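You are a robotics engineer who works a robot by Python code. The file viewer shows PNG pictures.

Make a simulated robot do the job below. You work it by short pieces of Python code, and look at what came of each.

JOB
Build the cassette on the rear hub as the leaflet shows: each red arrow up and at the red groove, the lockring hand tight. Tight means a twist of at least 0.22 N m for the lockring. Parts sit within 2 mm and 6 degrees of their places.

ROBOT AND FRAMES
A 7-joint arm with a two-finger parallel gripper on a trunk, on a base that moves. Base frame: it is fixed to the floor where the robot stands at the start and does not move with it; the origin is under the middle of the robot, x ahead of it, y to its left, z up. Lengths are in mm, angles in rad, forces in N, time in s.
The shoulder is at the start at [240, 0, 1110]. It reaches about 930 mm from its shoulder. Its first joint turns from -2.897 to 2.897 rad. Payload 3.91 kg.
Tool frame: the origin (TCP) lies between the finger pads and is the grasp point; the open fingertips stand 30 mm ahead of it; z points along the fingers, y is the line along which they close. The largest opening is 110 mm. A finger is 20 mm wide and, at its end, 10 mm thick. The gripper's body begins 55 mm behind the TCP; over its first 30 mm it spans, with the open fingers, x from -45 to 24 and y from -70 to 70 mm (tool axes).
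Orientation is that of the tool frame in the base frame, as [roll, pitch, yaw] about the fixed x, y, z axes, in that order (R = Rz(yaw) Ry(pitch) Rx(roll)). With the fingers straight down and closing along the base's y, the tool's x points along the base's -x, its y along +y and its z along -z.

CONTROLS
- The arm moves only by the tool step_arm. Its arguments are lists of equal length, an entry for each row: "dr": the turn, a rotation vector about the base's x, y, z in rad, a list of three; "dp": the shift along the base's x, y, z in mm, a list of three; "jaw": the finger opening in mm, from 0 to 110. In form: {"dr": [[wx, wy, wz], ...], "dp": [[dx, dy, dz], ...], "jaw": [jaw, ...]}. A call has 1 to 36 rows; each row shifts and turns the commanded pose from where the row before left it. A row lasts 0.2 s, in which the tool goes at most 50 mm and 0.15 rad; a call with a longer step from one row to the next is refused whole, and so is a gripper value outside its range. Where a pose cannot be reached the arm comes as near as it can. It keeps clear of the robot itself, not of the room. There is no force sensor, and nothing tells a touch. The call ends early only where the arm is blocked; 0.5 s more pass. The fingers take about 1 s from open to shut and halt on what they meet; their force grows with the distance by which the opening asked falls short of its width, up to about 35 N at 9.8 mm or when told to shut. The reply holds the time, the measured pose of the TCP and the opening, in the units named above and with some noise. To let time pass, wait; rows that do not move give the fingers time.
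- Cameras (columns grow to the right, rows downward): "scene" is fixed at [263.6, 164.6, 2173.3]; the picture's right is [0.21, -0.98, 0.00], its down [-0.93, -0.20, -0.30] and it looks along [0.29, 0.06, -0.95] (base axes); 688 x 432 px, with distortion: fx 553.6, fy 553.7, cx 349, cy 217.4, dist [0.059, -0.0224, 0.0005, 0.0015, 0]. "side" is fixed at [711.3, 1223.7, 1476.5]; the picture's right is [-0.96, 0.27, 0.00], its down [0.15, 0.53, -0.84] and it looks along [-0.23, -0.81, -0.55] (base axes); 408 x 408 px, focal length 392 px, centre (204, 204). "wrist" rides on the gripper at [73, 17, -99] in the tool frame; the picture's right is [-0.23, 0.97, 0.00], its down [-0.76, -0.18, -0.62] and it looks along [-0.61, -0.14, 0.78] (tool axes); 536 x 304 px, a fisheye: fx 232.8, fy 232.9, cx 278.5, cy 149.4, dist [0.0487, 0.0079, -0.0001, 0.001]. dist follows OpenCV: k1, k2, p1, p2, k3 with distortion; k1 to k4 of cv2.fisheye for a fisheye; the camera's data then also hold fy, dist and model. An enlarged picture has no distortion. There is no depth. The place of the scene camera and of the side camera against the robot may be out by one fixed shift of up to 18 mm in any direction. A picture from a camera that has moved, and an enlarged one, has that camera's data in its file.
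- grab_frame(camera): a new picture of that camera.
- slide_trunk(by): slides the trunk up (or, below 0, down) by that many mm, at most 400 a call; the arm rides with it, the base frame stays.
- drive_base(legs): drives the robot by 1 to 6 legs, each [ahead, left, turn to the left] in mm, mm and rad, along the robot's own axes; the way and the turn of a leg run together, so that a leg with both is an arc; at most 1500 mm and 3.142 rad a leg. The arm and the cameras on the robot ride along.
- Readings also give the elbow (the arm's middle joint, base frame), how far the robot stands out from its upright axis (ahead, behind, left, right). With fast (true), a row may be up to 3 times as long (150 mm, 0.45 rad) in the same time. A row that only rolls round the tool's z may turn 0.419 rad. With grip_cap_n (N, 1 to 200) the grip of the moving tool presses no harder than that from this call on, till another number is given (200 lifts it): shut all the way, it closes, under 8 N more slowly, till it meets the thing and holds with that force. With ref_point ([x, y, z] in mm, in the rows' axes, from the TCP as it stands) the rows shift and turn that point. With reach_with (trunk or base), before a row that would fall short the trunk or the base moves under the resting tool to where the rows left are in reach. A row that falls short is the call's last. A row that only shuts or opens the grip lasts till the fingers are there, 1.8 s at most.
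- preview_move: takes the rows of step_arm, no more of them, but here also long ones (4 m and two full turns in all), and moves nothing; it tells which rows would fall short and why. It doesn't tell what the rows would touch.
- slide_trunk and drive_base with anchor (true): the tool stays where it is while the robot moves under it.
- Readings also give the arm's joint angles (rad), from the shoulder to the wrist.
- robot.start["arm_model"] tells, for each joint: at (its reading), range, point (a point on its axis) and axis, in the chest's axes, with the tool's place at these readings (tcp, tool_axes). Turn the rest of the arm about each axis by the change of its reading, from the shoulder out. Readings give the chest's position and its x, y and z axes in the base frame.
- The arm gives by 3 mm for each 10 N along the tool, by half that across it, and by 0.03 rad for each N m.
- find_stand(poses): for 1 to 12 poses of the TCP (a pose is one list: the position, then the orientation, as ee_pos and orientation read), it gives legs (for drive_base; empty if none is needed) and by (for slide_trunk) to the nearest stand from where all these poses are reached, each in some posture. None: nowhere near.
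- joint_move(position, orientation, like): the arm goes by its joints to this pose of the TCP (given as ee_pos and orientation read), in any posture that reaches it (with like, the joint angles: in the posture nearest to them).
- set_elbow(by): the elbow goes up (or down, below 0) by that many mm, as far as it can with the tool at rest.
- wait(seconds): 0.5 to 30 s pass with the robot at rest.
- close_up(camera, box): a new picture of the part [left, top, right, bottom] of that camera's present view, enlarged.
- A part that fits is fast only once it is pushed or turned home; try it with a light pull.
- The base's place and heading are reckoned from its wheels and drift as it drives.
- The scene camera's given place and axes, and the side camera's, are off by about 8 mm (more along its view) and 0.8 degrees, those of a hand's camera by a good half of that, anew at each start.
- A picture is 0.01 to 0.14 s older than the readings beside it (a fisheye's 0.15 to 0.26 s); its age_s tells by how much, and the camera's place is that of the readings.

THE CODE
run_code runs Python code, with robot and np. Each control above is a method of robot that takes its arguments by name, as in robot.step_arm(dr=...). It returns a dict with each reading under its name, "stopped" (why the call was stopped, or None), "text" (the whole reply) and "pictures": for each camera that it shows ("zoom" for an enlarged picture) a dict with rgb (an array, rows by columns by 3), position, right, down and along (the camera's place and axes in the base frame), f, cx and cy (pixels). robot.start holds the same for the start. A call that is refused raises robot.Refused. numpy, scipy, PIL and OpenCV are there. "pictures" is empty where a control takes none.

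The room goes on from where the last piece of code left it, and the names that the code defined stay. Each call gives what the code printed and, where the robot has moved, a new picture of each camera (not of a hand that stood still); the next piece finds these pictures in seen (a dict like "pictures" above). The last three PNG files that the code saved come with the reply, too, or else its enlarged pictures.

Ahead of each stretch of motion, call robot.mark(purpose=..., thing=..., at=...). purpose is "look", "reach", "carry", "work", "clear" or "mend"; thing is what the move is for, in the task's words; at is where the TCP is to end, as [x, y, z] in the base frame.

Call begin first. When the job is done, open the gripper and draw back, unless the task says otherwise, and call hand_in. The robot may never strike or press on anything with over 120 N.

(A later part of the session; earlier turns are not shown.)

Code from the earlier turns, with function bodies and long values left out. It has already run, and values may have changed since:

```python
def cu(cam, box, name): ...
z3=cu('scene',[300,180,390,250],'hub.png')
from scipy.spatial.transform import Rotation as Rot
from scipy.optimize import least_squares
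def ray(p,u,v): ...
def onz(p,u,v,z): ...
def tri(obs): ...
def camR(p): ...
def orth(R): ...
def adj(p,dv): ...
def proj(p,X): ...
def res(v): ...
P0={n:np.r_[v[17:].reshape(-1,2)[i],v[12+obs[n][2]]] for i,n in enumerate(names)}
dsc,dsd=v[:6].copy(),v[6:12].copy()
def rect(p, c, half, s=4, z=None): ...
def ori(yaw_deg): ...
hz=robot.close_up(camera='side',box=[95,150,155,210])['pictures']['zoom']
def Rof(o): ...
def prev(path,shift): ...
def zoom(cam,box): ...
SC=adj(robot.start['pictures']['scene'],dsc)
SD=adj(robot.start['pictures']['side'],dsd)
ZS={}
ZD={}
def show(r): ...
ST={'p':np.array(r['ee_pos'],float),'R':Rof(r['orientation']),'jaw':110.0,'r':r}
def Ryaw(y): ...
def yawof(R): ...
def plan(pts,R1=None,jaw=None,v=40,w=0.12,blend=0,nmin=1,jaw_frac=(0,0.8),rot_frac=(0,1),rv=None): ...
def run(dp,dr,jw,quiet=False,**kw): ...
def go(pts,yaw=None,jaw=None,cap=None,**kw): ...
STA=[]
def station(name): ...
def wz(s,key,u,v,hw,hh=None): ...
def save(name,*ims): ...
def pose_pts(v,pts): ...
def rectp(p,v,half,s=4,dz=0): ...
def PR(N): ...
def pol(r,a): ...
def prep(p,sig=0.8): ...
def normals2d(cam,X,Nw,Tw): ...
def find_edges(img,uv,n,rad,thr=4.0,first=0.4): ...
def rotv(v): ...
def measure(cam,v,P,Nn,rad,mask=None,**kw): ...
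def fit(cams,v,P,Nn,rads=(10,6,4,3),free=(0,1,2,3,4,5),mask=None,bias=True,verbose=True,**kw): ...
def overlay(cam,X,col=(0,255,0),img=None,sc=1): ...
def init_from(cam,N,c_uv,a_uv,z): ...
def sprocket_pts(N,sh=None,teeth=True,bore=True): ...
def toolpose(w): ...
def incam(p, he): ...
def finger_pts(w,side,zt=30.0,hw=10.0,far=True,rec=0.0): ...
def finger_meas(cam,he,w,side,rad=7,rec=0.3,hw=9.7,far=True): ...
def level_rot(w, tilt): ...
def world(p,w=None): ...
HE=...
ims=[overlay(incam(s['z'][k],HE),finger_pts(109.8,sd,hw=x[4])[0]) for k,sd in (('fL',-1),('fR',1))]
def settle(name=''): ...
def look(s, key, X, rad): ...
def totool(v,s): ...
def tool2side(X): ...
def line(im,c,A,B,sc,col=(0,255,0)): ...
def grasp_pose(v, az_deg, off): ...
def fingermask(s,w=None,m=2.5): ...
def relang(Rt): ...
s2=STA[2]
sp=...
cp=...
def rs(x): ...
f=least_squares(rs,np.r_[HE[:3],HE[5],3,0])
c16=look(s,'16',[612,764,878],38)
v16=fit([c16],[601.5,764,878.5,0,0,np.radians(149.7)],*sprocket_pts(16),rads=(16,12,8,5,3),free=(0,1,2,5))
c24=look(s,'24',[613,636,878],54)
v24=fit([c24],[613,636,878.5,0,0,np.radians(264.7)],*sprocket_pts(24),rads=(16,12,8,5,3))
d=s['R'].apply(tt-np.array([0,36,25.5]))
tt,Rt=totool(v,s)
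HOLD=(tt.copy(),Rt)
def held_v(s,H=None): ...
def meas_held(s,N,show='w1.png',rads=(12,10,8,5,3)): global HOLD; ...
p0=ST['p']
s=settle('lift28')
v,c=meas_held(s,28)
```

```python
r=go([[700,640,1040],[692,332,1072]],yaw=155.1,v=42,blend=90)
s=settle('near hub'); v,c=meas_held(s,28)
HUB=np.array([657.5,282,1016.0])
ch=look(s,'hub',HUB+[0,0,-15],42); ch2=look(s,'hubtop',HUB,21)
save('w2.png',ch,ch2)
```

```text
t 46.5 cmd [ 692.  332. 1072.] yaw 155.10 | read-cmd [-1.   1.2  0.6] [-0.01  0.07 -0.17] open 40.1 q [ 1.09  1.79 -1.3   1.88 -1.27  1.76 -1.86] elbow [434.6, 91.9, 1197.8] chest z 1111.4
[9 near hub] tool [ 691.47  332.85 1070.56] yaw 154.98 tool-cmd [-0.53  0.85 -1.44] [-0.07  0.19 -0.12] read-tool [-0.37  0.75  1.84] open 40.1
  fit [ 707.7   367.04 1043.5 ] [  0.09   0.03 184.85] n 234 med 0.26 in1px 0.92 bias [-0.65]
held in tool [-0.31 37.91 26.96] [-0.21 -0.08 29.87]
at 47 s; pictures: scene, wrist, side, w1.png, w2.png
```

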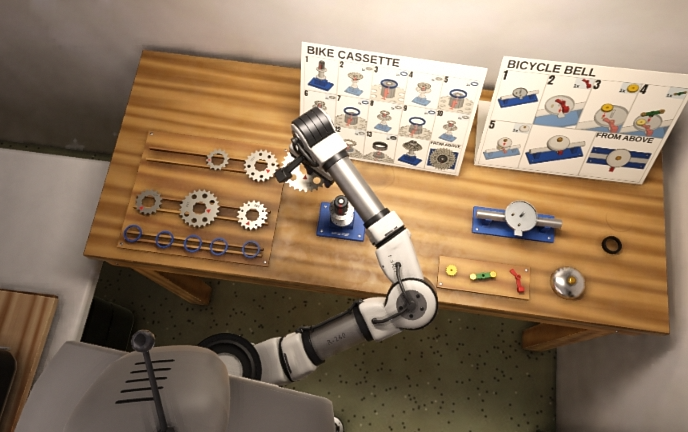

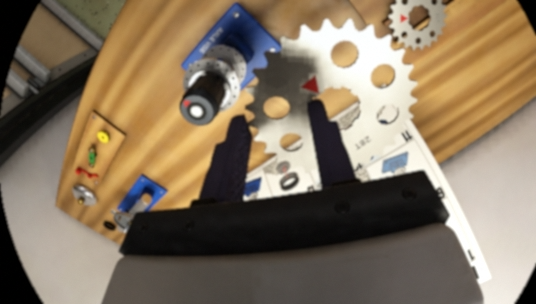

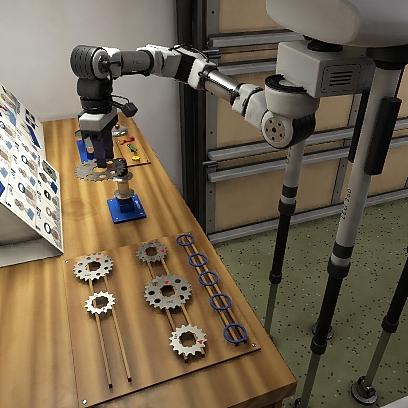

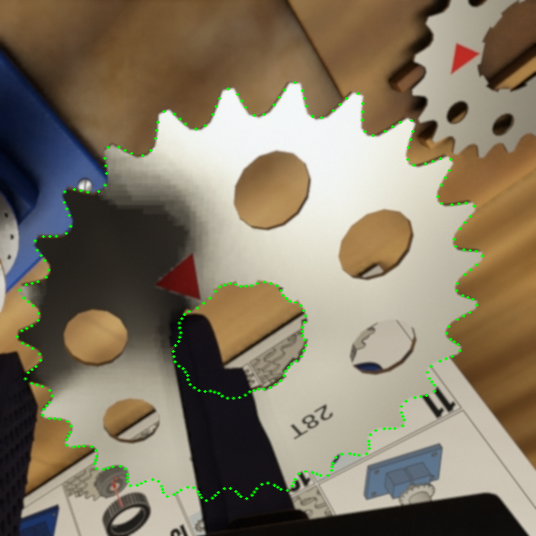

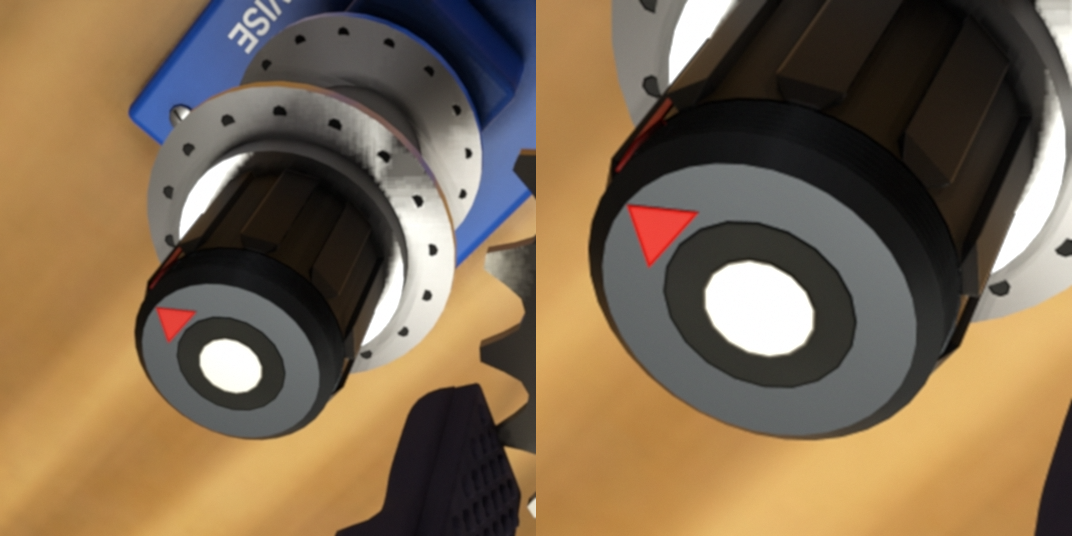

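```python
def fixed_look(cam,X,rad):
    c=SC if cam=='scene' else SD; u,v=proj(c,X)[0]; d=(X-c['position'])@c['along']; h=rad*c['f']/d
    if cam=='scene': h=max(h,33); box=[u-h*1.59,v-h,u+h*1.59,v+h]
    else: h=max(h,30); box=[u-h,v-h,u+h,v+h]
    z=zoom(cam,box); prep(z); return z
o0=np.array([10,4.5,-1.0])
s['sc']=fixed_look('scene',(v[:3]+HUB)/2+o0,110); s['sd']=fixed_look('side',(v[:3]+HUB)/2+o0,95)
# hub top, rectified from the hand camera
X=onz(ch2,759-536,307,1016); a=onz(ch2,658-536,227,1016)-X; vh=np.r_[X,0,0,np.arctan2(a[1],a[0])]; print(vh[:3],np.degrees(vh[5]))
save('w1.png',rectp(ch2,vh,18,20)); save('w2.png',s['sc'],s['sd'])
```

```text
[ 655.69  276.88 1016.  ] -176.62127794281278
at 47 s; pictures: w1.png, w2.png
```

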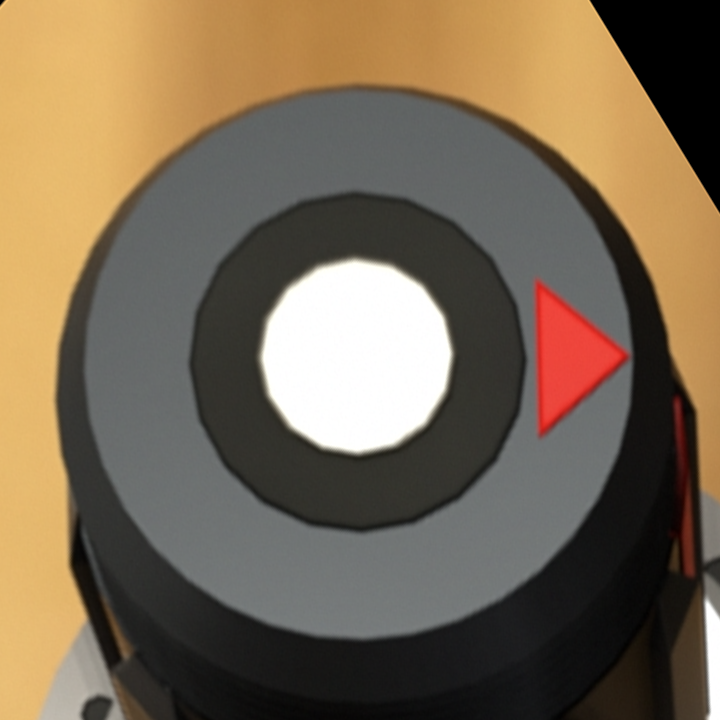

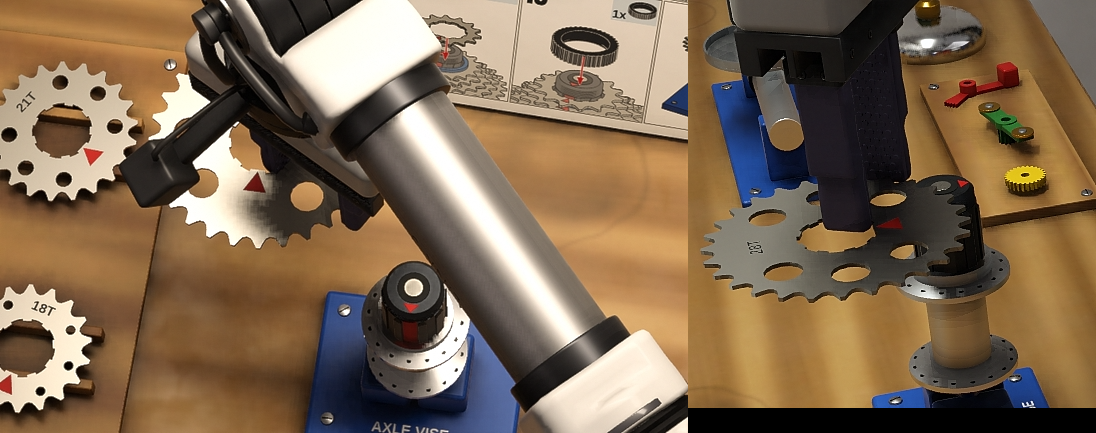

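```python
HD=np.array([13.7,8.4,9.0,13.6,3.9,0.15,0.1])  # r3,r2,arrow base,tip,half width,arrow dz,ring dz
def circle(r,z=0,n=48,sg=1):
    a=(np.arange(n)+.37)*2*np.pi/n; N=np.c_[np.cos(a),np.sin(a),0*a]; return N*r+[0,0,z],N*sg
def hub_pts(hd=None,arrow=True):
    r3,r2,b,t,h,dz,dr=HD if hd is None else hd
    P1,N1=circle(r3,0,64); P2,N2=circle(r2,dr,40,-1)
    k1=np.abs(np.arctan2(P1[:,1],P1[:,0]))>0.15; k2=np.abs(np.arctan2(P2[:,1],P2[:,0]))>0.55
    P=[P1[k1],P2[k2]];N=[N1[k1],N2[k2]]
    if arrow:
        for sg in (1,-1):
            A=np.array([b,sg*h,dz]);B=np.array([t,0,dz]); d=B-A; n=np.array([h,sg*(t-b),0]); n=n/np.linalg.norm(n)
            ts=np.linspace(.15,.75,8); P.append(A+ts[:,None]*d); N.append(np.tile(n,(8,1)))
    return np.vstack(P),np.vstack(N)
def dcam(c,d):  # shift a world camera
    q=dict(c); R=Rot.from_rotvec(d[3:]).as_matrix()@camR(c); q['position']=c['position']+d[:3]; q['right'],q['down'],q['along']=R.T; return q
for D_ in (ZS,ZD):
    for z in D_.values(): prep(z)
# start values: each fixed picture fitted alone in its old frame
NS={'28':28,'24':24,'21':21,'18':18,'16':16,'14':14}
YA={'28':209.6,'24':264.6,'21':242.1,'18':169.7,'16':149.6,'14':107.3}
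OBS=[]  # (camkey, picture, objkey, ok,E,n)
SP={n:sprocket_pts(N) for n,N in NS.items()}
VF={}
for n in NS:
    for key,Zd,dv in (('sc',ZS,dsc),('sd',ZD,dsd)):
        c=adj(Zd[n],dv); vv=fit([c],np.r_[P0[n],0,0,np.radians(YA[n])],*SP[n],rads=(5,4,3,2),free=(0,1,2,5),verbose=False)
        OBS.append((key,Zd[n],n,*measure(c,vv,*SP[n],2.5)))
c18=look(s,'18',[622,503,879],42); v18=fit([c18],[622,503,879,0,0,np.radians(169.7)],*SP['18'],rads=(20,16,12,8,5,3),free=(0,1,2,5),mask=lambda c,uv,X:X[:,0]<630)
OBS.append(('w9',c18,'18',*measure(c18,v18,*SP['18'],3,mask=lambda c,uv,X:X[:,0]<630)))
for si,key,n,v0 in [(2,'28','28',[732.2,756,879.2]),(2,'14','14',[747.6,630.5,879.2]),(2,'21','21',[756,517,879.2]),(3,'28','28',[732.2,756,879.2]),(6,'24','24',[610.8,636.8,880])]:
    c=world(STA[si]['z'][key]); vv=fit([c],np.r_[v0,0,0,np.radians(YA[n])],*SP[n],rads=(14,12,8,5,3))
    OBS.append(('w%d'%si,c,n,*measure(c,vv,*SP[n],3)))
vh=fit([ch2],vh,*hub_pts(),rads=(8,6,4),free=(0,1,2,5)); OBS.append(('w9',ch2,'hub',*measure(ch2,vh,*hub_pts(),4)))
v,c=meas_held(s,28,show=None); OBS.append(('w9',c,'held',*measure(c,v,*SP['28'],3,mask=fingermask(s))))
ims=[]
for key,zz,dv in (('sc',ZS['hub'],dsc),('sd',ZD['hub'],dsd),('sc',z3,dsc),('sd',hz,dsd)):
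    c=adj(zz,dv); prep(zz); c['_f']=zz['_f']; vv=fit([c],np.r_[P0['hub'],0,0,np.radians(185)],*hub_pts(),rads=(3,2,2),free=(0,1,5),thr=2.5)
    OBS.append((key,zz,'hub',*measure(c,vv,*hub_pts(),2,thr=2.5)))
    u,w=proj(c,vv[:3])[0].astype(int); ims.append(overlay(c,pose_pts(vv,hub_pts()[0]),sc=4)[4*w-200:4*w+200,4*u-200:4*u+200])
save('w1.png',*ims)
```

```text
Traceback (most recent call last):
  File "code36", line 29, in <module>
    c18=look(s,'18',[622,503,879],42); v18=fit([c18],[622,503,879,0,0,np.radians(169.7)],*SP['18'],rads=(20,16,12,8,5,3),free=(0,1,2,5),mask=lambda c,uv,X:X[:,0]<630)
  File "code25", line 13, in look
    s['z'][key]=zoom('wrist',box); prep(s['z'][key]); return world(s['z'][key])
                ~~~~^^^^^^^^^^^^^
  File "code10", line 3, in zoom
    return robot.close_up(camera=cam,box=[float(b) for b in box])['pictures']['zoom']
           ~~~~~~~~~~~~~~^^^^^^^^^^^^^^^^^^^^^^^^^^^^^^^^^^^^^^^^
Refused: -37.88981855317854 is not a number from 0 to 304
at 47 s; pictures: none, as the robot has not moved
```

```python
c21=look(s,'21',[756,517,879],48); mk=lambda c,uv,X:X[:,0]<775
v21=fit([c21],[756,517,879,0,0,np.radians(242.1)],*SP['21'],rads=(20,16,12,8,5,3),free=(0,1,2,5),mask=mk)
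OBS.append(('w9',c21,'21',*measure(c21,v21,*SP['21'],3,mask=mk)))
save('w2.png',overlay(c21,pose_pts(v21,SP['21'][0])))
for si,key,n,v0 in [(2,'28','28',[732.2,756,879.2]),(2,'14','14',[747.6,630.5,879.2]),(2,'21','21',[756,517,879.2]),(3,'28','28',[732.2,756,879.2]),(6,'24','24',[610.8,636.8,880])]:
    c=world(STA[si]['z'][key]); vv=fit([c],np.r_[v0,0,0,np.radians(YA[n])],*SP[n],rads=(14,12,8,5,3))
    OBS.append(('w%d'%si,c,n,*measure(c,vv,*SP[n],3)))
vh=fit([ch2],vh,*hub_pts(),rads=(8,6,4),free=(0,1,2,5)); OBS.append(('w9',ch2,'hub',*measure(ch2,vh,*hub_pts(),4)))
v,c=meas_held(s,28,show=None); OBS.append(('w9',c,'held',*measure(c,v,*SP['28'],3,mask=fingermask(s))))
ims=[]
for key,zz,dv in (('sc',ZS['hub'],dsc),('sd',ZD['hub'],dsd),('sc',z3,dsc),('sd',hz,dsd)):
    prep(zz); c=adj(zz,dv); vv=fit([c],np.r_[P0['hub'],0,0,np.radians(185)],*hub_pts(),rads=(3,2,2),free=(0,1,5),thr=2.5)
    OBS.append((key,zz,'hub',*measure(c,vv,*hub_pts(),2,thr=2.5)))
    u,w=proj(c,vv[:3])[0].astype(int); ims.append(overlay(c,pose_pts(vv,hub_pts()[0]),sc=4)[4*w-200:4*w+200,4*u-200:4*u+200])
save('w1.png',*ims)
```

```text
fit [754.69 512.67 879.19] [  0.     0.   242.06] n 184 med 0.24 in1px 1.0 bias [-0.52]
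  fit [732.21 756.   879.28] [ -0.01  -0.03 209.58] n 295 med 0.22 in1px 1.0 bias [-0.45]
  fit [747.11 630.39 879.73] [ -0.02   0.07 107.25] n 199 med 0.23 in1px 0.99 bias [-0.4]
  fit [754.84 516.82 879.31] [  0.01   0.06 242.04] n 262 med 0.22 in1px 0.98 bias [-0.29]
  fit [732.25 756.15 880.19] [  0.01  -0.08 209.68] n 323 med 0.23 in1px 1.0 bias [-0.38]
  fit [610.64 636.83 879.94] [ -0.02  -0.07 264.63] n 289 med 0.21 in1px 0.99 bias [-0.27]
  fit [ 655.67  277.35 1016.4 ] [   0.     0.  -175.4] n 108 med 0.26 in1px 0.92 bias [-0.13]
  fit [ 707.68  367.07 1043.52] [  0.08   0.04 184.85] n 237 med 0.27 in1px 0.92 bias [-0.65]
held in tool [-0.29 37.93 26.95] [-0.2  -0.07 29.87]
  fit [ 667.3   287.03 1014.49] [  0.    0.  184.9] n 111 med 0.12 in1px 1.0 bias [-0.06]
  fit [ 667.42  288.59 1014.49] [  0.     0.   186.08] n 97 med 0.17 in1px 0.95 bias [-0.1]
  fit [ 667.33  287.12 1014.49] [  0.     0.   184.85] n 111 med 0.12 in1px 1.0 bias [-0.06]
  fit [ 667.43  288.55 1014.49] [  0.     0.   185.89] n 98 med 0.2 in1px 0.97 bias [-0.17]
at 47 s; pictures: w2.png, w1.png
```

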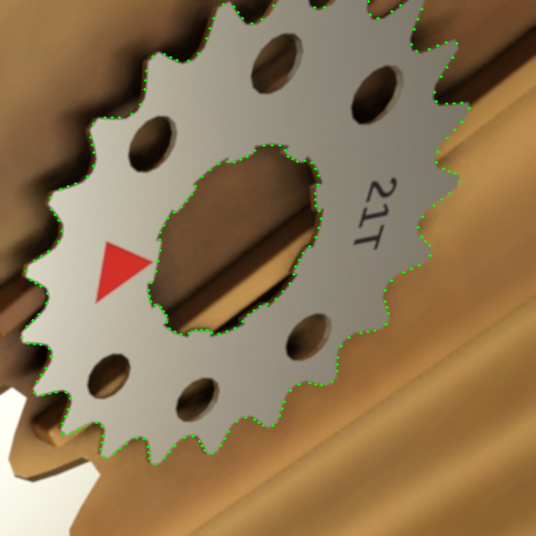

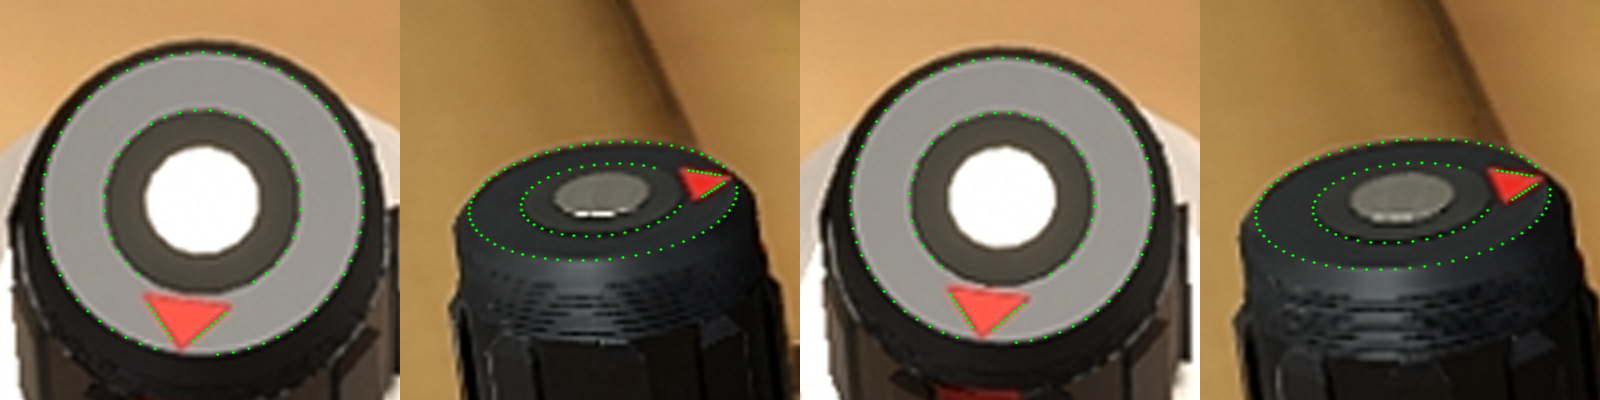

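```python
def BA(OBS,par,prior,campose,objpose,objpts):
    keys=list(par); idx={}; i=0
    for k in keys: idx[k]=slice(i,i+len(par[k])); i+=len(par[k])
    x0=np.concatenate([np.array(par[k],float) for k in keys]+[np.zeros(len(OBS))]); nb=i
    def rs(x):
        p={k:x[idx[k]] for k in keys}; out=[]
        for j,(ck,pic,ok_,ok,E,n) in enumerate(OBS):
            c=campose(ck,pic,p); X=pose_pts(objpose(ok_,p),objpts(ok_,p)[ok])
            out.append((((proj(c,X)-E[ok])*n[ok]).sum(1)+x[nb+j])*0.7)
        for k,(m,sg) in prior.items(): out.append((p[k]-m)/sg*0.3)
        out.append(x[nb:]*1.0)
        return np.concatenate(out)
    f=least_squares(rs,x0,loss='linear',x_scale='jac',max_nfev=20)
    f=least_squares(rs,f.x,loss='soft_l1',f_scale=0.3,x_scale='jac',max_nfev=25)
    return {k:f.x[idx[k]] for k in keys},f
par={'sc':dsc+np.r_[-10,-4,1,0,0,0],'sd':dsd+np.r_[-10,-4,1,0,0,0],'zs':[879.5],'hub':[657,282,1016,np.radians(184.8)],'hd':HD.copy(),'held':v.copy()}
for n in NS: par[n]=[P0[n][0]-10,P0[n][1]-4,np.radians(YA[n])]
for k in ('w2','w3','w6','w9'): par[k]=np.zeros(6)
prior={k:(np.zeros(6),np.r_[1,1,1,.002,.002,.002]*(3 if k=='w9' else 1)) for k in ('w2','w3','w6','w9')}
prior['hd']=(HD.copy(),np.r_[1,1,.05,1,1,.2,.2])
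campose=lambda ck,pic,p: adj(pic,p[ck]) if ck in('sc','sd') else dcam(pic,p[ck])
def objpose(k,p):
    if k=='held': return p['held']
    if k=='hub': return np.r_[p['hub'][:3],0,0,p['hub'][3]]
    return np.r_[p[k][:2],p['zs'][0],0,0,p[k][2]]
objpts=lambda k,p: hub_pts(p['hd'])[0] if k=='hub' else SP['28' if k=='held' else k][0]
sol,f=BA(OBS,par,prior,campose,objpose,objpts)
print(np.median(np.abs(f.fun)))
for k,x in sol.items():
    if len(x)==6: print(k,x[:3],np.degrees(x[3:]))
    elif k in NS or k=='hub': print(k,x[:-1],np.degrees(x[-1]))
    else: print(k,np.round(x,3).tolist())
# held sprocket as the side camera sees it
for key in ('sd','sc'):
    c=adj(s[key],sol[key]); vv=fit([c],sol['held'],*SP['28'],rads=(4,3,2),free=(0,1,5)); ims=overlay(c,pose_pts(sol['held'],SP['28'][0]),sc=2); save('w%s.png'%key,ims)
```

```text
0.11188368883055969
sc [-15.27   2.97  15.7 ] [ 0.48 -0.75 -0.04]
sd [-9.52 -7.29 -1.39] [ 0.05  0.05 -0.28]
zs [879.833]
hub [ 655.94  281.5  1015.93] 184.3731602414692
hd [13.716, 8.43, 8.999, 13.654, 3.983, 0.18, 0.095]
held [ 707.83  371.38 1043.52] [  0.15  -0.16 184.83]
28 [732.29 756.06] 209.62522196957227
24 [610.36 636.6 ] 264.62499209581284
21 [755.12 517.05] 242.0788228786761
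18 [621.08 502.91] 169.6147364975587
16 [599.9  765.28] 149.62419778695056
14 [747.44 630.2 ] 107.32144185117677
w2 [-0.02  0.03  0.36] [-0.   -0.04  0.05]
w3 [ 0.19 -0.04 -0.29] [-0.01  0.07 -0.05]
w6 [-0.15 -0.27 -0.05] [0.02 0.06 0.  ]
w9 [-0.18  4.15 -0.12] [ 0.07 -0.14 -0.  ]
  fit [ 707.7   370.75 1043.52] [  0.15  -0.16 185.08] n 267 med 0.23 in1px 0.96 bias [-0.29]
  fit [ 707.84  371.52 1043.52] [  0.15  -0.16 184.76] n 192 med 0.25 in1px 0.79 bias [-0.33]
at 47 s; pictures: wsd.png, wsc.png
```

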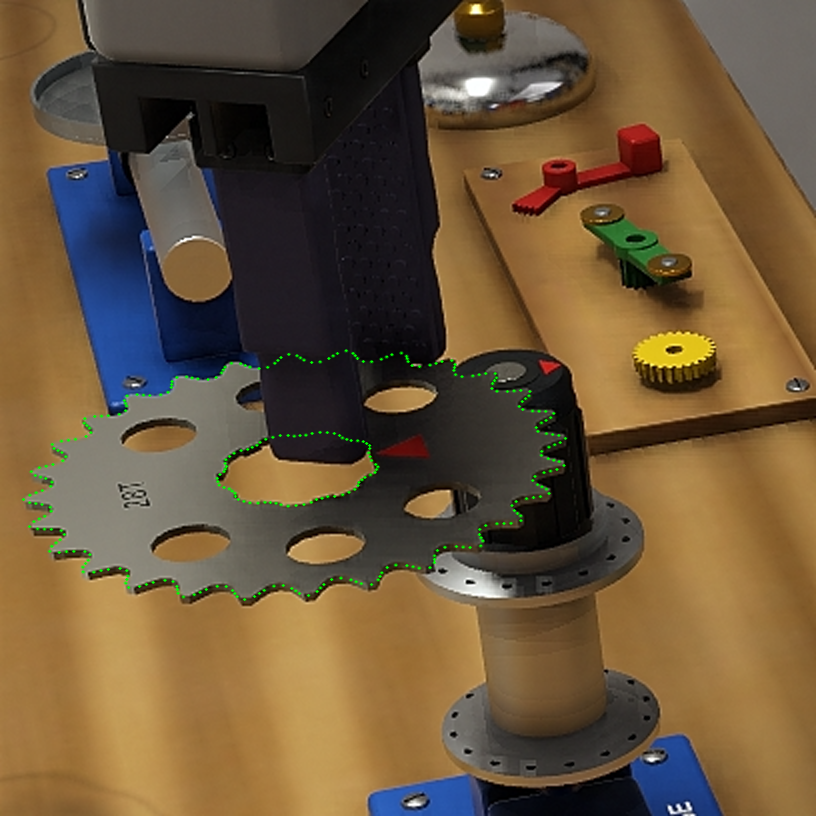

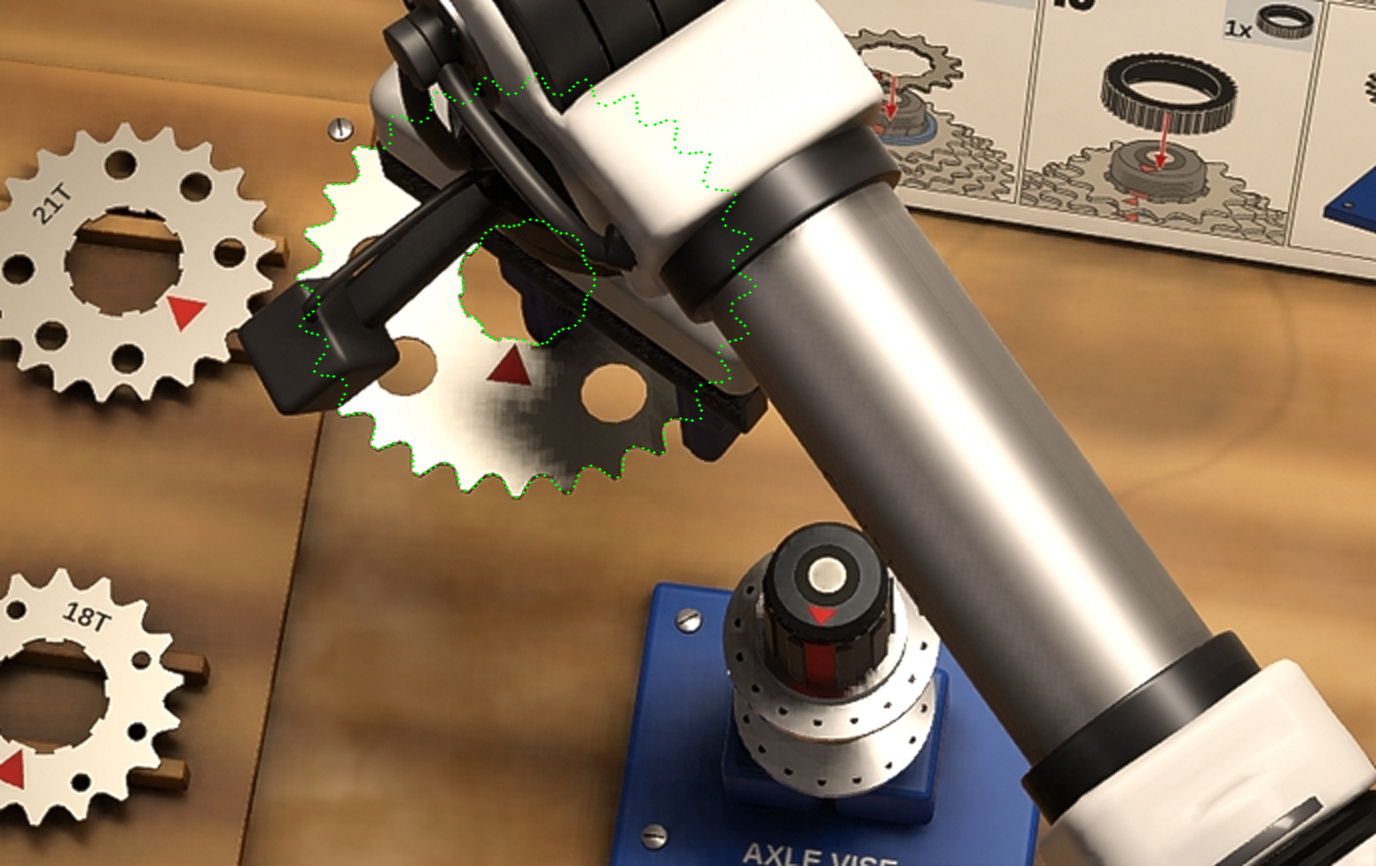

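```python
HD=sol['hd'].copy(); DSC,DSD=sol['sc'].copy(),sol['sd'].copy(); SOL=sol
SC=adj(robot.start['pictures']['scene'],DSC); SD=adj(robot.start['pictures']['side'],DSD)
HUBW=np.r_[sol['hub'][:3],0,0,np.radians(184.55)]
def move_part(s,dpart,dyaw=0,via=None,tilt=None,**kw):
    """shift the held part's centre by dpart (base axes) and turn it about its centre"""
    dR=Rot.from_euler('z',dyaw,degrees=True)
    if tilt is not None: dR=Rot.from_rotvec(np.r_[tilt,0])*dR
    arm=ST['R'].apply(HOLD[0]); R1=dR*ST['R']; p1=ST['p']+arm+np.array(dpart)-R1.apply(HOLD[0])
    pts=[p1] if via is None else [p1+np.array(via),p1]
    return go(pts,yaw=R1,**kw)
d=HUBW[:3]-sol['held'][:3]+[0,0,8]
r=move_part(s,d,-0.3,via=[0,0,12],v=25,blend=15)
s=settle('over hub'); v,c=meas_held(s,28)
cb=look(s,'bore',v[:3]-[0,0,3],23)
s['sc']=fixed_look('scene',HUBW[:3],70); s['sd']=fixed_look('side',HUBW[:3],70)
save('w2.png',(255*(cb['rgb']/255.)**0.7).astype(np.uint8),s['sd']); save('w3.png',s['sc'])
```

```text
t 49.1 cmd [ 639.93  242.2  1052.41] yaw 154.80 | read-cmd [-0.73  0.6  -2.21] [-0.06  0.09  0.13] open 40.1 q [ 1.38  1.77 -1.31  2.   -1.28  1.72 -2.03] elbow [341.0, 48.7, 1190.8] chest z 1111.3
[10 over hub] tool [ 637.67  244.2  1050.67] yaw 155.08 tool-cmd [-2.26  2.   -1.74] [0.01 0.12 0.28] read-tool [ 1.73 -1.4  -0.37] open 40.1
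  fit [ 653.91  278.45 1023.55] [  0.17  -0.16 184.92] n 235 med 0.29 in1px 0.94 bias [-0.51]
held in tool [-0.35 37.93 27.09] [-0.26 -0.18 29.85]
at 50 s; pictures: scene, wrist, side, w1.png, w2.png, w3.png
```

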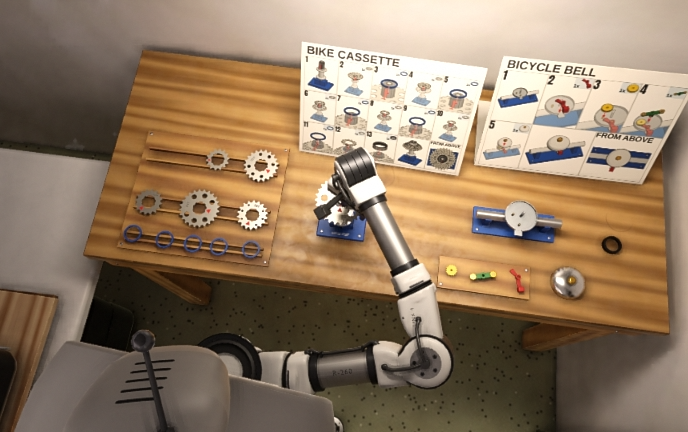

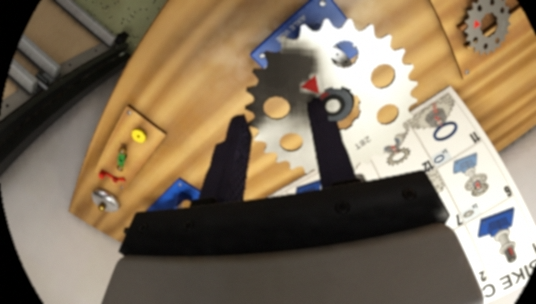

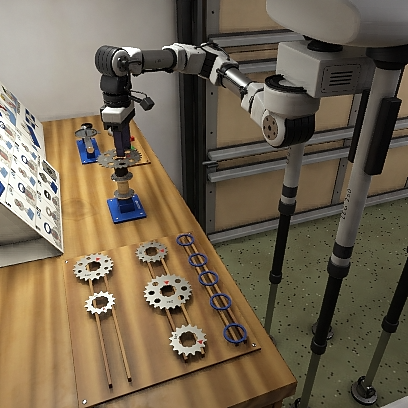

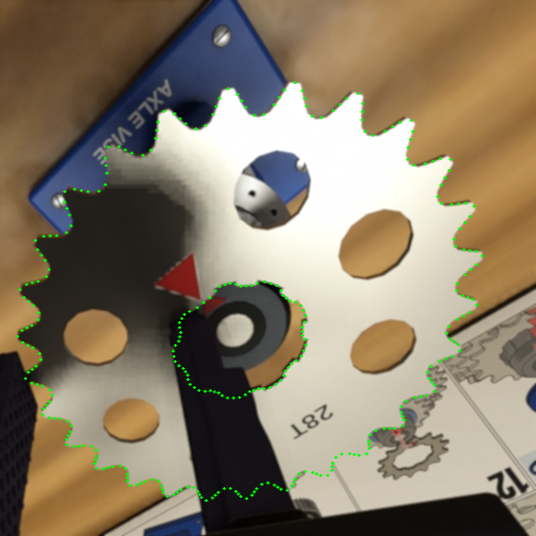

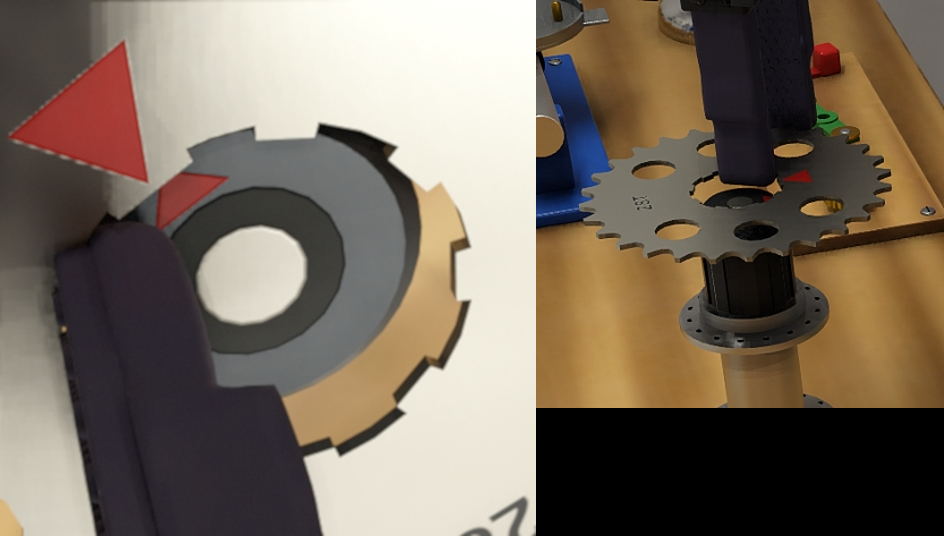

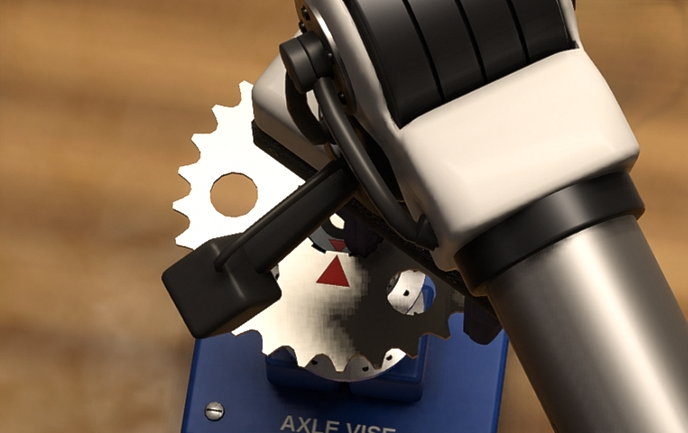

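```python
def through_bore(v,rmax,base=None,th=2.0):
    R=rotv(v); nz=R.apply([0,0,1.])
    def mask(cam,uv,X):
        ok=np.ones(len(X),bool) if base is None else base(cam,uv,X)
        D=X-cam['position']
        for dz in (0,-th):
            t=((v[:3]+nz*dz-cam['position'])@nz)/(D@nz); Q=R.inv().apply(cam['position']+D*t[:,None]-v[:3])
            ok&=(np.hypot(Q[:,0],Q[:,1])<rmax)|(t>1)
        return ok
    return mask
def rel_hub(s,v,N,gap,rmax=15.2,th=2.0,fixed=True,show='w2.png',fm=0.8):
    cb=look(s,'bore',np.r_[v[:2],v[2]-gap/2],22+abs(gap)/4)
    h0=np.r_[v[:2],v[2]-gap,0,0,HUBW[5]]; mk=through_bore(v,rmax,fingermask(s,m=fm),th)
    h=fit([cb],h0,*hub_pts(),rads=(24,16,10),free=(0,1),mask=mk,verbose=False,first=0.6)
    h=fit([cb],h,*hub_pts(),rads=(8,5,4),free=(0,1,2),mask=mk,bias=False)
    d=v[:3]-h[:3]; print('WRIST part-hub',d,'yaw',np.degrees(v[5]-HUBW[5]),'tilt',np.degrees(v[3:5]))
    X=pose_pts(h,hub_pts()[0]); ims=[overlay(cb,X[mk(cb,proj(cb,X),X)])]
    out={'d':d,'h':h}
    if fixed:
        s['sc']=fixed_look('scene',HUBW[:3],PR(N)+12); s['sd']=fixed_look('side',HUBW[:3],PR(N)+12)
        cs=[adj(s['sc'],DSC),adj(s['sd'],DSD)]; w=np.r_[HUBW[:3]+d,v[3:]]
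        w=fit(cs,w,*sprocket_pts(N),rads=(3,2.5,2),free=(0,1,2,5)); print('FIXED part-hub',w[:3]-HUBW[:3],'yaw',np.degrees(w[5]-HUBW[5])); out['w']=w
        ims+=[overlay(c,pose_pts(w,sprocket_pts(N)[0])) for c in cs[1:]]
    if show: save(show,*ims)
    return out
o=rel_hub(s,v,28,8)
```

```text
fit [ 653.15  278.62 1017.29] [  0.     0.   184.55] n 35 med 0.22 in1px 1.0 bias [0.]
WRIST part-hub [ 0.76 -0.17  6.26] yaw 0.3741749540959418 tilt [ 0.17 -0.16]
  fit [ 656.44  281.52 1022.95] [  0.17  -0.16 184.92] n 431 med 0.3 in1px 0.91 bias [-0.55 -0.48]
FIXED part-hub [0.5  0.02 7.02] yaw 0.37293091534749057
at 50 s; pictures: w2.png
```

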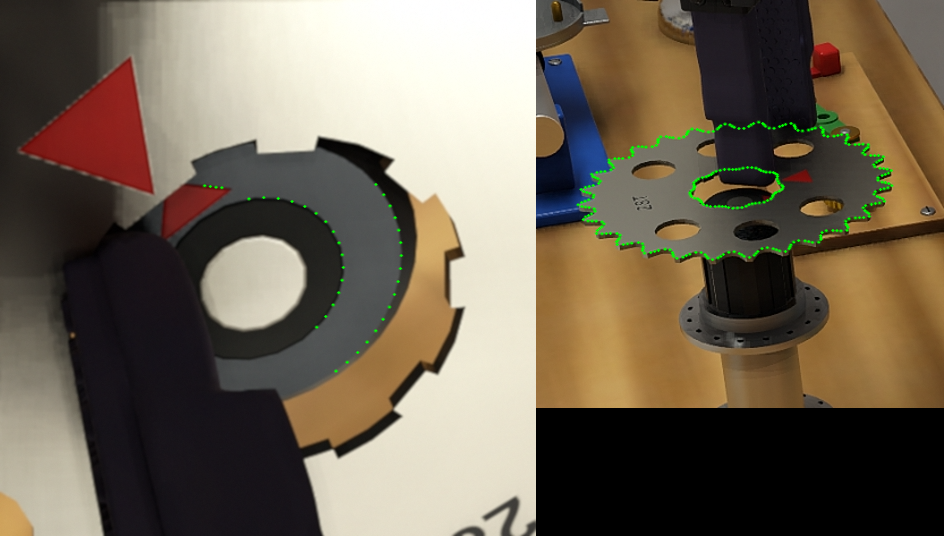

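```python
r=move_part(s,[-0.42,0,-3.4],-0.35,v=3,nmin=2)
s=settle('at hub'); v,c=meas_held(s,28,show=None)
o=rel_hub(s,v,28,3.6)
```

```text
t 50.4 cmd [ 639.3   242.3  1049.01] yaw 154.45 | read-cmd [ 1.    1.2  -1.31] [-0.01  0.07 -0.04] open 40.1 q [ 1.38  1.77 -1.31  2.   -1.28  1.72 -2.02] elbow [340.9, 49.9, 1187.6] chest z 1111.3
[11 at hub] tool [ 638.48  243.41 1049.24] yaw 154.40 tool-cmd [-0.81  1.11  0.23] [-0.1   0.13 -0.05] read-tool [ 1.92  0.09 -1.94] open 40.1
  fit [ 655.15  277.44 1022.04] [  0.05  -0.13 184.27] n 235 med 0.28 in1px 0.94 bias [-0.47]
held in tool [-0.36 37.96 27.11] [-0.25 -0.18 29.87]
  fit [ 654.03  277.88 1018.1 ] [  0.     0.   184.55] n 40 med 0.28 in1px 0.98 bias [0.]
WRIST part-hub [ 1.12 -0.44  3.94] yaw -0.28073417326059863 tilt [ 0.05 -0.13]
  fit [ 656.9   281.16 1020.17] [  0.05  -0.13 184.42] n 439 med 0.35 in1px 0.89 bias [-0.58 -0.48]
FIXED part-hub [ 0.97 -0.34  4.24] yaw -0.1251493789859101
at 51 s; pictures: scene, wrist, side, w2.png
```

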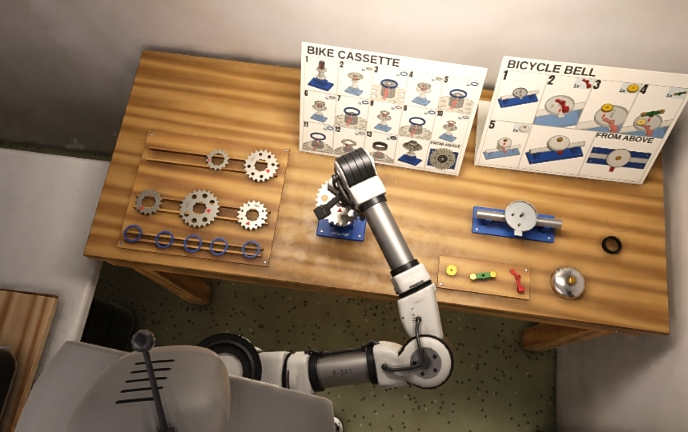

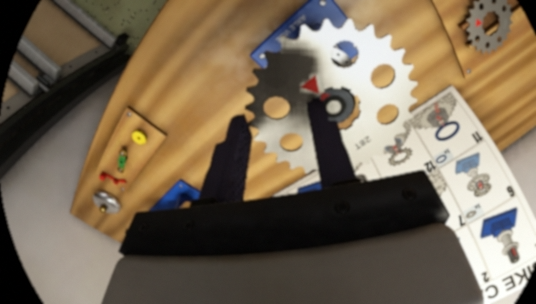

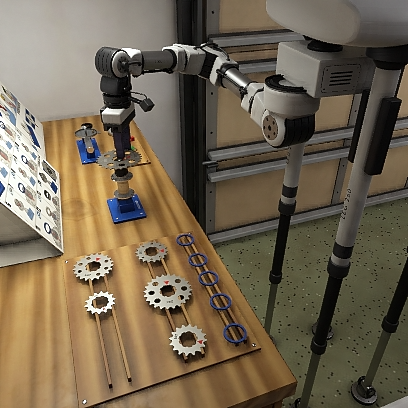

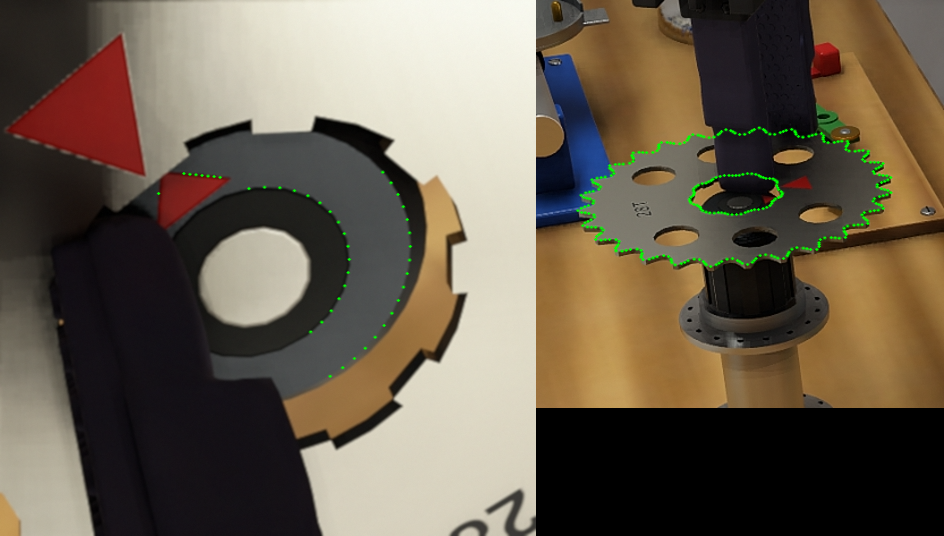

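```python
AM=robot.start['arm_model']
def FK(q):
    p=np.array(AM['tcp'],float); R=Rot.from_matrix(orth(np.array(AM['tool_axes']).T))
    for i in range(6,-1,-1):
        ax=np.array(AM['axis'][i]); ax=ax/np.linalg.norm(ax); Q=Rot.from_rotvec(ax*(q[i]-AM['at'][i])); c=np.array(AM['point'][i])
        p=Q.apply(p-c)+c; R=Q*R
    return p,R
def JAC(q):
    p,R=FK(q); J=np.zeros((6,7))
    for i in range(7):
        qq=np.array(q,float); qq[i]+=1e-5; p2,R2=FK(qq); J[:3,i]=(p2-p)/1e-5; J[3:,i]=(R2*R.inv()).as_rotvec()/1e-5
    return J
truth={2:STA[2]['tp']+sol['w2'][:3],3:STA[3]['tp']+sol['w3'][:3],6:STA[6]['tp']+sol['w6'][:3],9:STA[9]['tp']+sol['w9'][:3],
 10:HUBW[:3]+[0.45,0.02,7.02]-STA[10]['R'].apply(HOLD[0]),11:HUBW[:3]+[0.97,-0.34,4.24]-STA[11]['R'].apply(HOLD[0])}
for i in range(2,12):
    s_=STA[i]; r_=s_['r']; fk=FK(r_['joint angles'])[0]+r_['chest position']
    print(i,r_['joint angles'],r_['chest position'],'\n    fk-cmd',fk-s_['cmd_p'],'read-cmd',np.array(r_['ee_pos'])-s_['cmd_p'],'cam-cmd',s_['tp']-s_['cmd_p'],'true-cmd',truth[i]-s_['cmd_p'] if i in truth else None)
print(JAC(STA[11]['r']['joint angles']))
```

```text
2 [-0.063, 1.628, -1.574, 1.117, -1.518, 1.593, -2.143] [140.2, 388.0, 1111.0] 
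    fk-cmd [-2.87  4.21  1.33] read-cmd [-0.5  2.   1.2] cam-cmd [-0.72  2.27  1.06] true-cmd [-0.73  2.29  1.41]
3 [-0.063, 1.595, -1.595, 1.145, -1.541, 1.559, -2.344] [140.2, 388.0, 1111.0] 
    fk-cmd [-3.24  3.94 -0.47] read-cmd [-2.46  1.66 -0.33] cam-cmd [-1.06  1.97 -0.05] true-cmd [-0.86  1.93 -0.34]
4 [-0.089, 1.576, -1.588, 1.14, -1.539, 1.51, -2.342] [141.1, 390.9, 1112.2] 
    fk-cmd [-12.1   29.46   1.11] read-cmd [-11.54  28.04  -2.41] cam-cmd [-11.94  28.16  -0.89] true-cmd None
5 [-0.068, 1.585, -1.602, 1.136, -1.546, 1.55, -2.347] [141.8, 388.2, 1112.8] 
    fk-cmd [-1.15  4.34  1.5 ] read-cmd [-0.24  0.74 -1.41] cam-cmd [-1.74  3.13  0.02] true-cmd None
6 [0.141, 1.646, -1.63, 1.656, -1.655, 1.489, -1.735] [141.8, 388.2, 1112.8] 
    fk-cmd [-0.79  3.08  0.72] read-cmd [ 0.23  0.81 -1.51] cam-cmd [ 0.03  1.87 -0.59] true-cmd [-0.12  1.6  -0.64]
7 [0.14, 1.635, -1.644, 1.653, -1.667, 1.477, -1.735] [141.8, 388.2, 1112.8] 
    fk-cmd [-1.22  2.4   1.84] read-cmd [0.17 1.52 0.7 ] cam-cmd [-1.37  1.89  0.28] true-cmd None
8 [0.115, 1.653, -1.566, 1.518, -1.492, 1.58, -1.852] [141.9, 388.2, 1112.7] 
    fk-cmd [-1.35  2.94  0.7 ] read-cmd [-1.43  1.52 -1.2 ] cam-cmd [-1.38  1.62 -0.99] true-cmd None
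9 [1.087, 1.791, -1.299, 1.876, -1.272, 1.758, -1.861] [142.3, 387.8, 1111.4] 
    fk-cmd [ 0.51  3.84 -1.25] read-cmd [-0.9  1.6  0.4] cam-cmd [-0.53  0.85 -1.44] true-cmd [-0.71  5.01 -1.55]
10 [1.377, 1.77, -1.307, 2.002, -1.278, 1.723, -2.033] [142.3, 387.8, 1111.3] 
    fk-cmd [ 1.21  1.96 -1.91] read-cmd [-0.53  0.6  -2.11] cam-cmd [-2.26  2.   -1.74] true-cmd [ 0.2   5.04 -2.32]
11 [1.377, 1.766, -1.314, 2.005, -1.281, 1.719, -2.025] [142.3, 387.8, 1111.3] 
    fk-cmd [ 1.58  2.24 -2.17] read-cmd [ 1.1   1.2  -1.71] cam-cmd [-0.81  1.11  0.23] true-cmd [ 0.94  4.82 -1.63]
[[-143.26   12.42   89.85 -204.38 -126.59 -160.09    0.  ]
 [-398.58  -63.25   89.46  241.4   158.25 -128.05    0.04]
 [  -0.    217.36  356.64  -95.83    0.39    0.72   -0.  ]
 [   0.     -0.98    0.19   -0.29    0.77   -0.62   -0.  ]
 [   0.     -0.19   -0.96    0.14    0.62    0.78   -0.  ]
 [  -1.      0.      0.19    0.95    0.14    0.     -1.  ]]
at 51 s; pictures: none, as the robot has not moved
```

```python
r=move_part(s,[-0.95,0.35,-0.7],0.0,v=3,nmin=1)
s=settle('at hub2'); v,c=meas_held(s,28,show=None)
o=rel_hub(s,v,28,3.6)
```

```text
t 51.2 cmd [ 638.35  242.65 1048.31] yaw 154.45 | read-cmd [ 2.35 -1.65 -0.41] [-0.01  0.07 -0.04] open 40.1 q [ 1.38  1.77 -1.31  2.01 -1.28  1.72 -2.02] elbow [339.5, 48.4, 1192.5] chest z 1111.3
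[12 at hub2] tool [ 638.5   243.68 1046.92] yaw 154.51 tool-cmd [ 0.15  1.02 -1.39] [-0.01  0.18  0.06] read-tool [ 2.2  -2.68  0.98] open 40.1
  fit [ 655.08  277.79 1019.76] [  0.13  -0.09 184.37] n 237 med 0.31 in1px 0.95 bias [-0.44]
held in tool [-0.36 37.97 27.1 ] [-0.24 -0.18 29.86]
  fit [ 654.96  278.54 1016.12] [  0.     0.   184.55] n 45 med 0.17 in1px 0.98 bias [0.]
WRIST part-hub [ 0.12 -0.75  3.64] yaw -0.17984773373805674 tilt [ 0.13 -0.09]
  fit [ 655.96  280.89 1019.75] [  0.13  -0.09 184.44] n 440 med 0.28 in1px 0.91 bias [-0.61 -0.42]
FIXED part-hub [ 0.03 -0.61  3.82] yaw -0.10682441933626743
at 52 s; pictures: scene, wrist, side, w2.png
```

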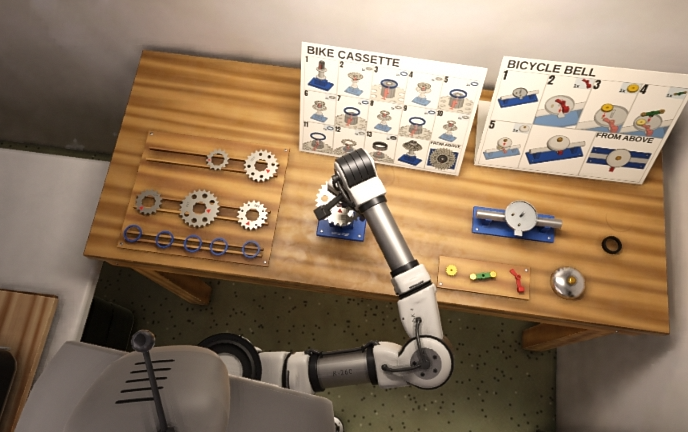

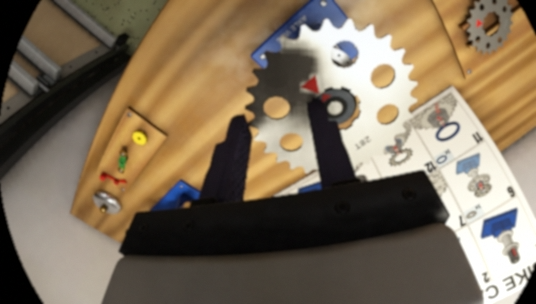

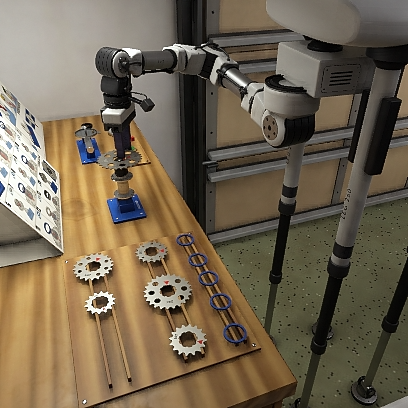

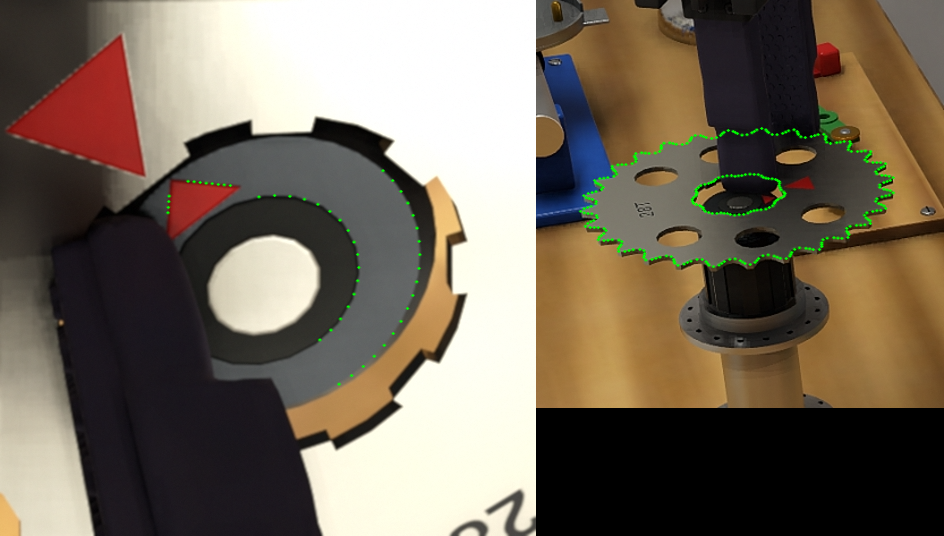

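```python
r=move_part(s,[0,0.9,-0.2],0.0,v=3,nmin=1)
s=settle('at hub3'); v,c=meas_held(s,28,show=None)
o=rel_hub(s,v,28,3.6); print(s['r']['joint angles'],STA[-2]['r']['joint angles'])
```

```text
t 52.3 cmd [ 638.35  243.55 1048.11] yaw 154.45 | read-cmd [-0.65  1.25 -1.11] [-0.16  0.01 -0.04] open 40.1 q [ 1.38  1.77 -1.31  2.01 -1.28  1.72 -2.02] elbow [342.2, 47.9, 1192.1] chest z 1111.3
[13 at hub3] tool [ 637.92  245.28 1046.19] yaw 154.45 tool-cmd [-0.43  1.72 -1.93] [-0.03  0.14 -0.  ] read-tool [-0.22 -0.48  0.81] open 40.1
  fit [ 654.57  279.34 1019.01] [  0.11  -0.18 184.3 ] n 235 med 0.31 in1px 0.94 bias [-0.44]
held in tool [-0.38 37.95 27.12] [-0.26 -0.22 29.85]
  fit [ 654.56  278.37 1015.83] [  0.     0.   184.55] n 53 med 0.13 in1px 0.96 bias [0.]
WRIST part-hub [0.01 0.97 3.18] yaw -0.24955961537620971 tilt [ 0.11 -0.18]
  fit [ 655.6   282.6  1019.73] [  0.11  -0.18 184.42] n 444 med 0.3 in1px 0.92 bias [-0.57 -0.43]
FIXED part-hub [-0.34  1.11  3.79] yaw -0.12509983906129285
[1.379, 1.766, -1.312, 2.011, -1.281, 1.717, -2.018] [1.379, 1.766, -1.312, 2.007, -1.281, 1.719, -2.023]
at 53 s; pictures: scene, wrist, side, w2.png
```

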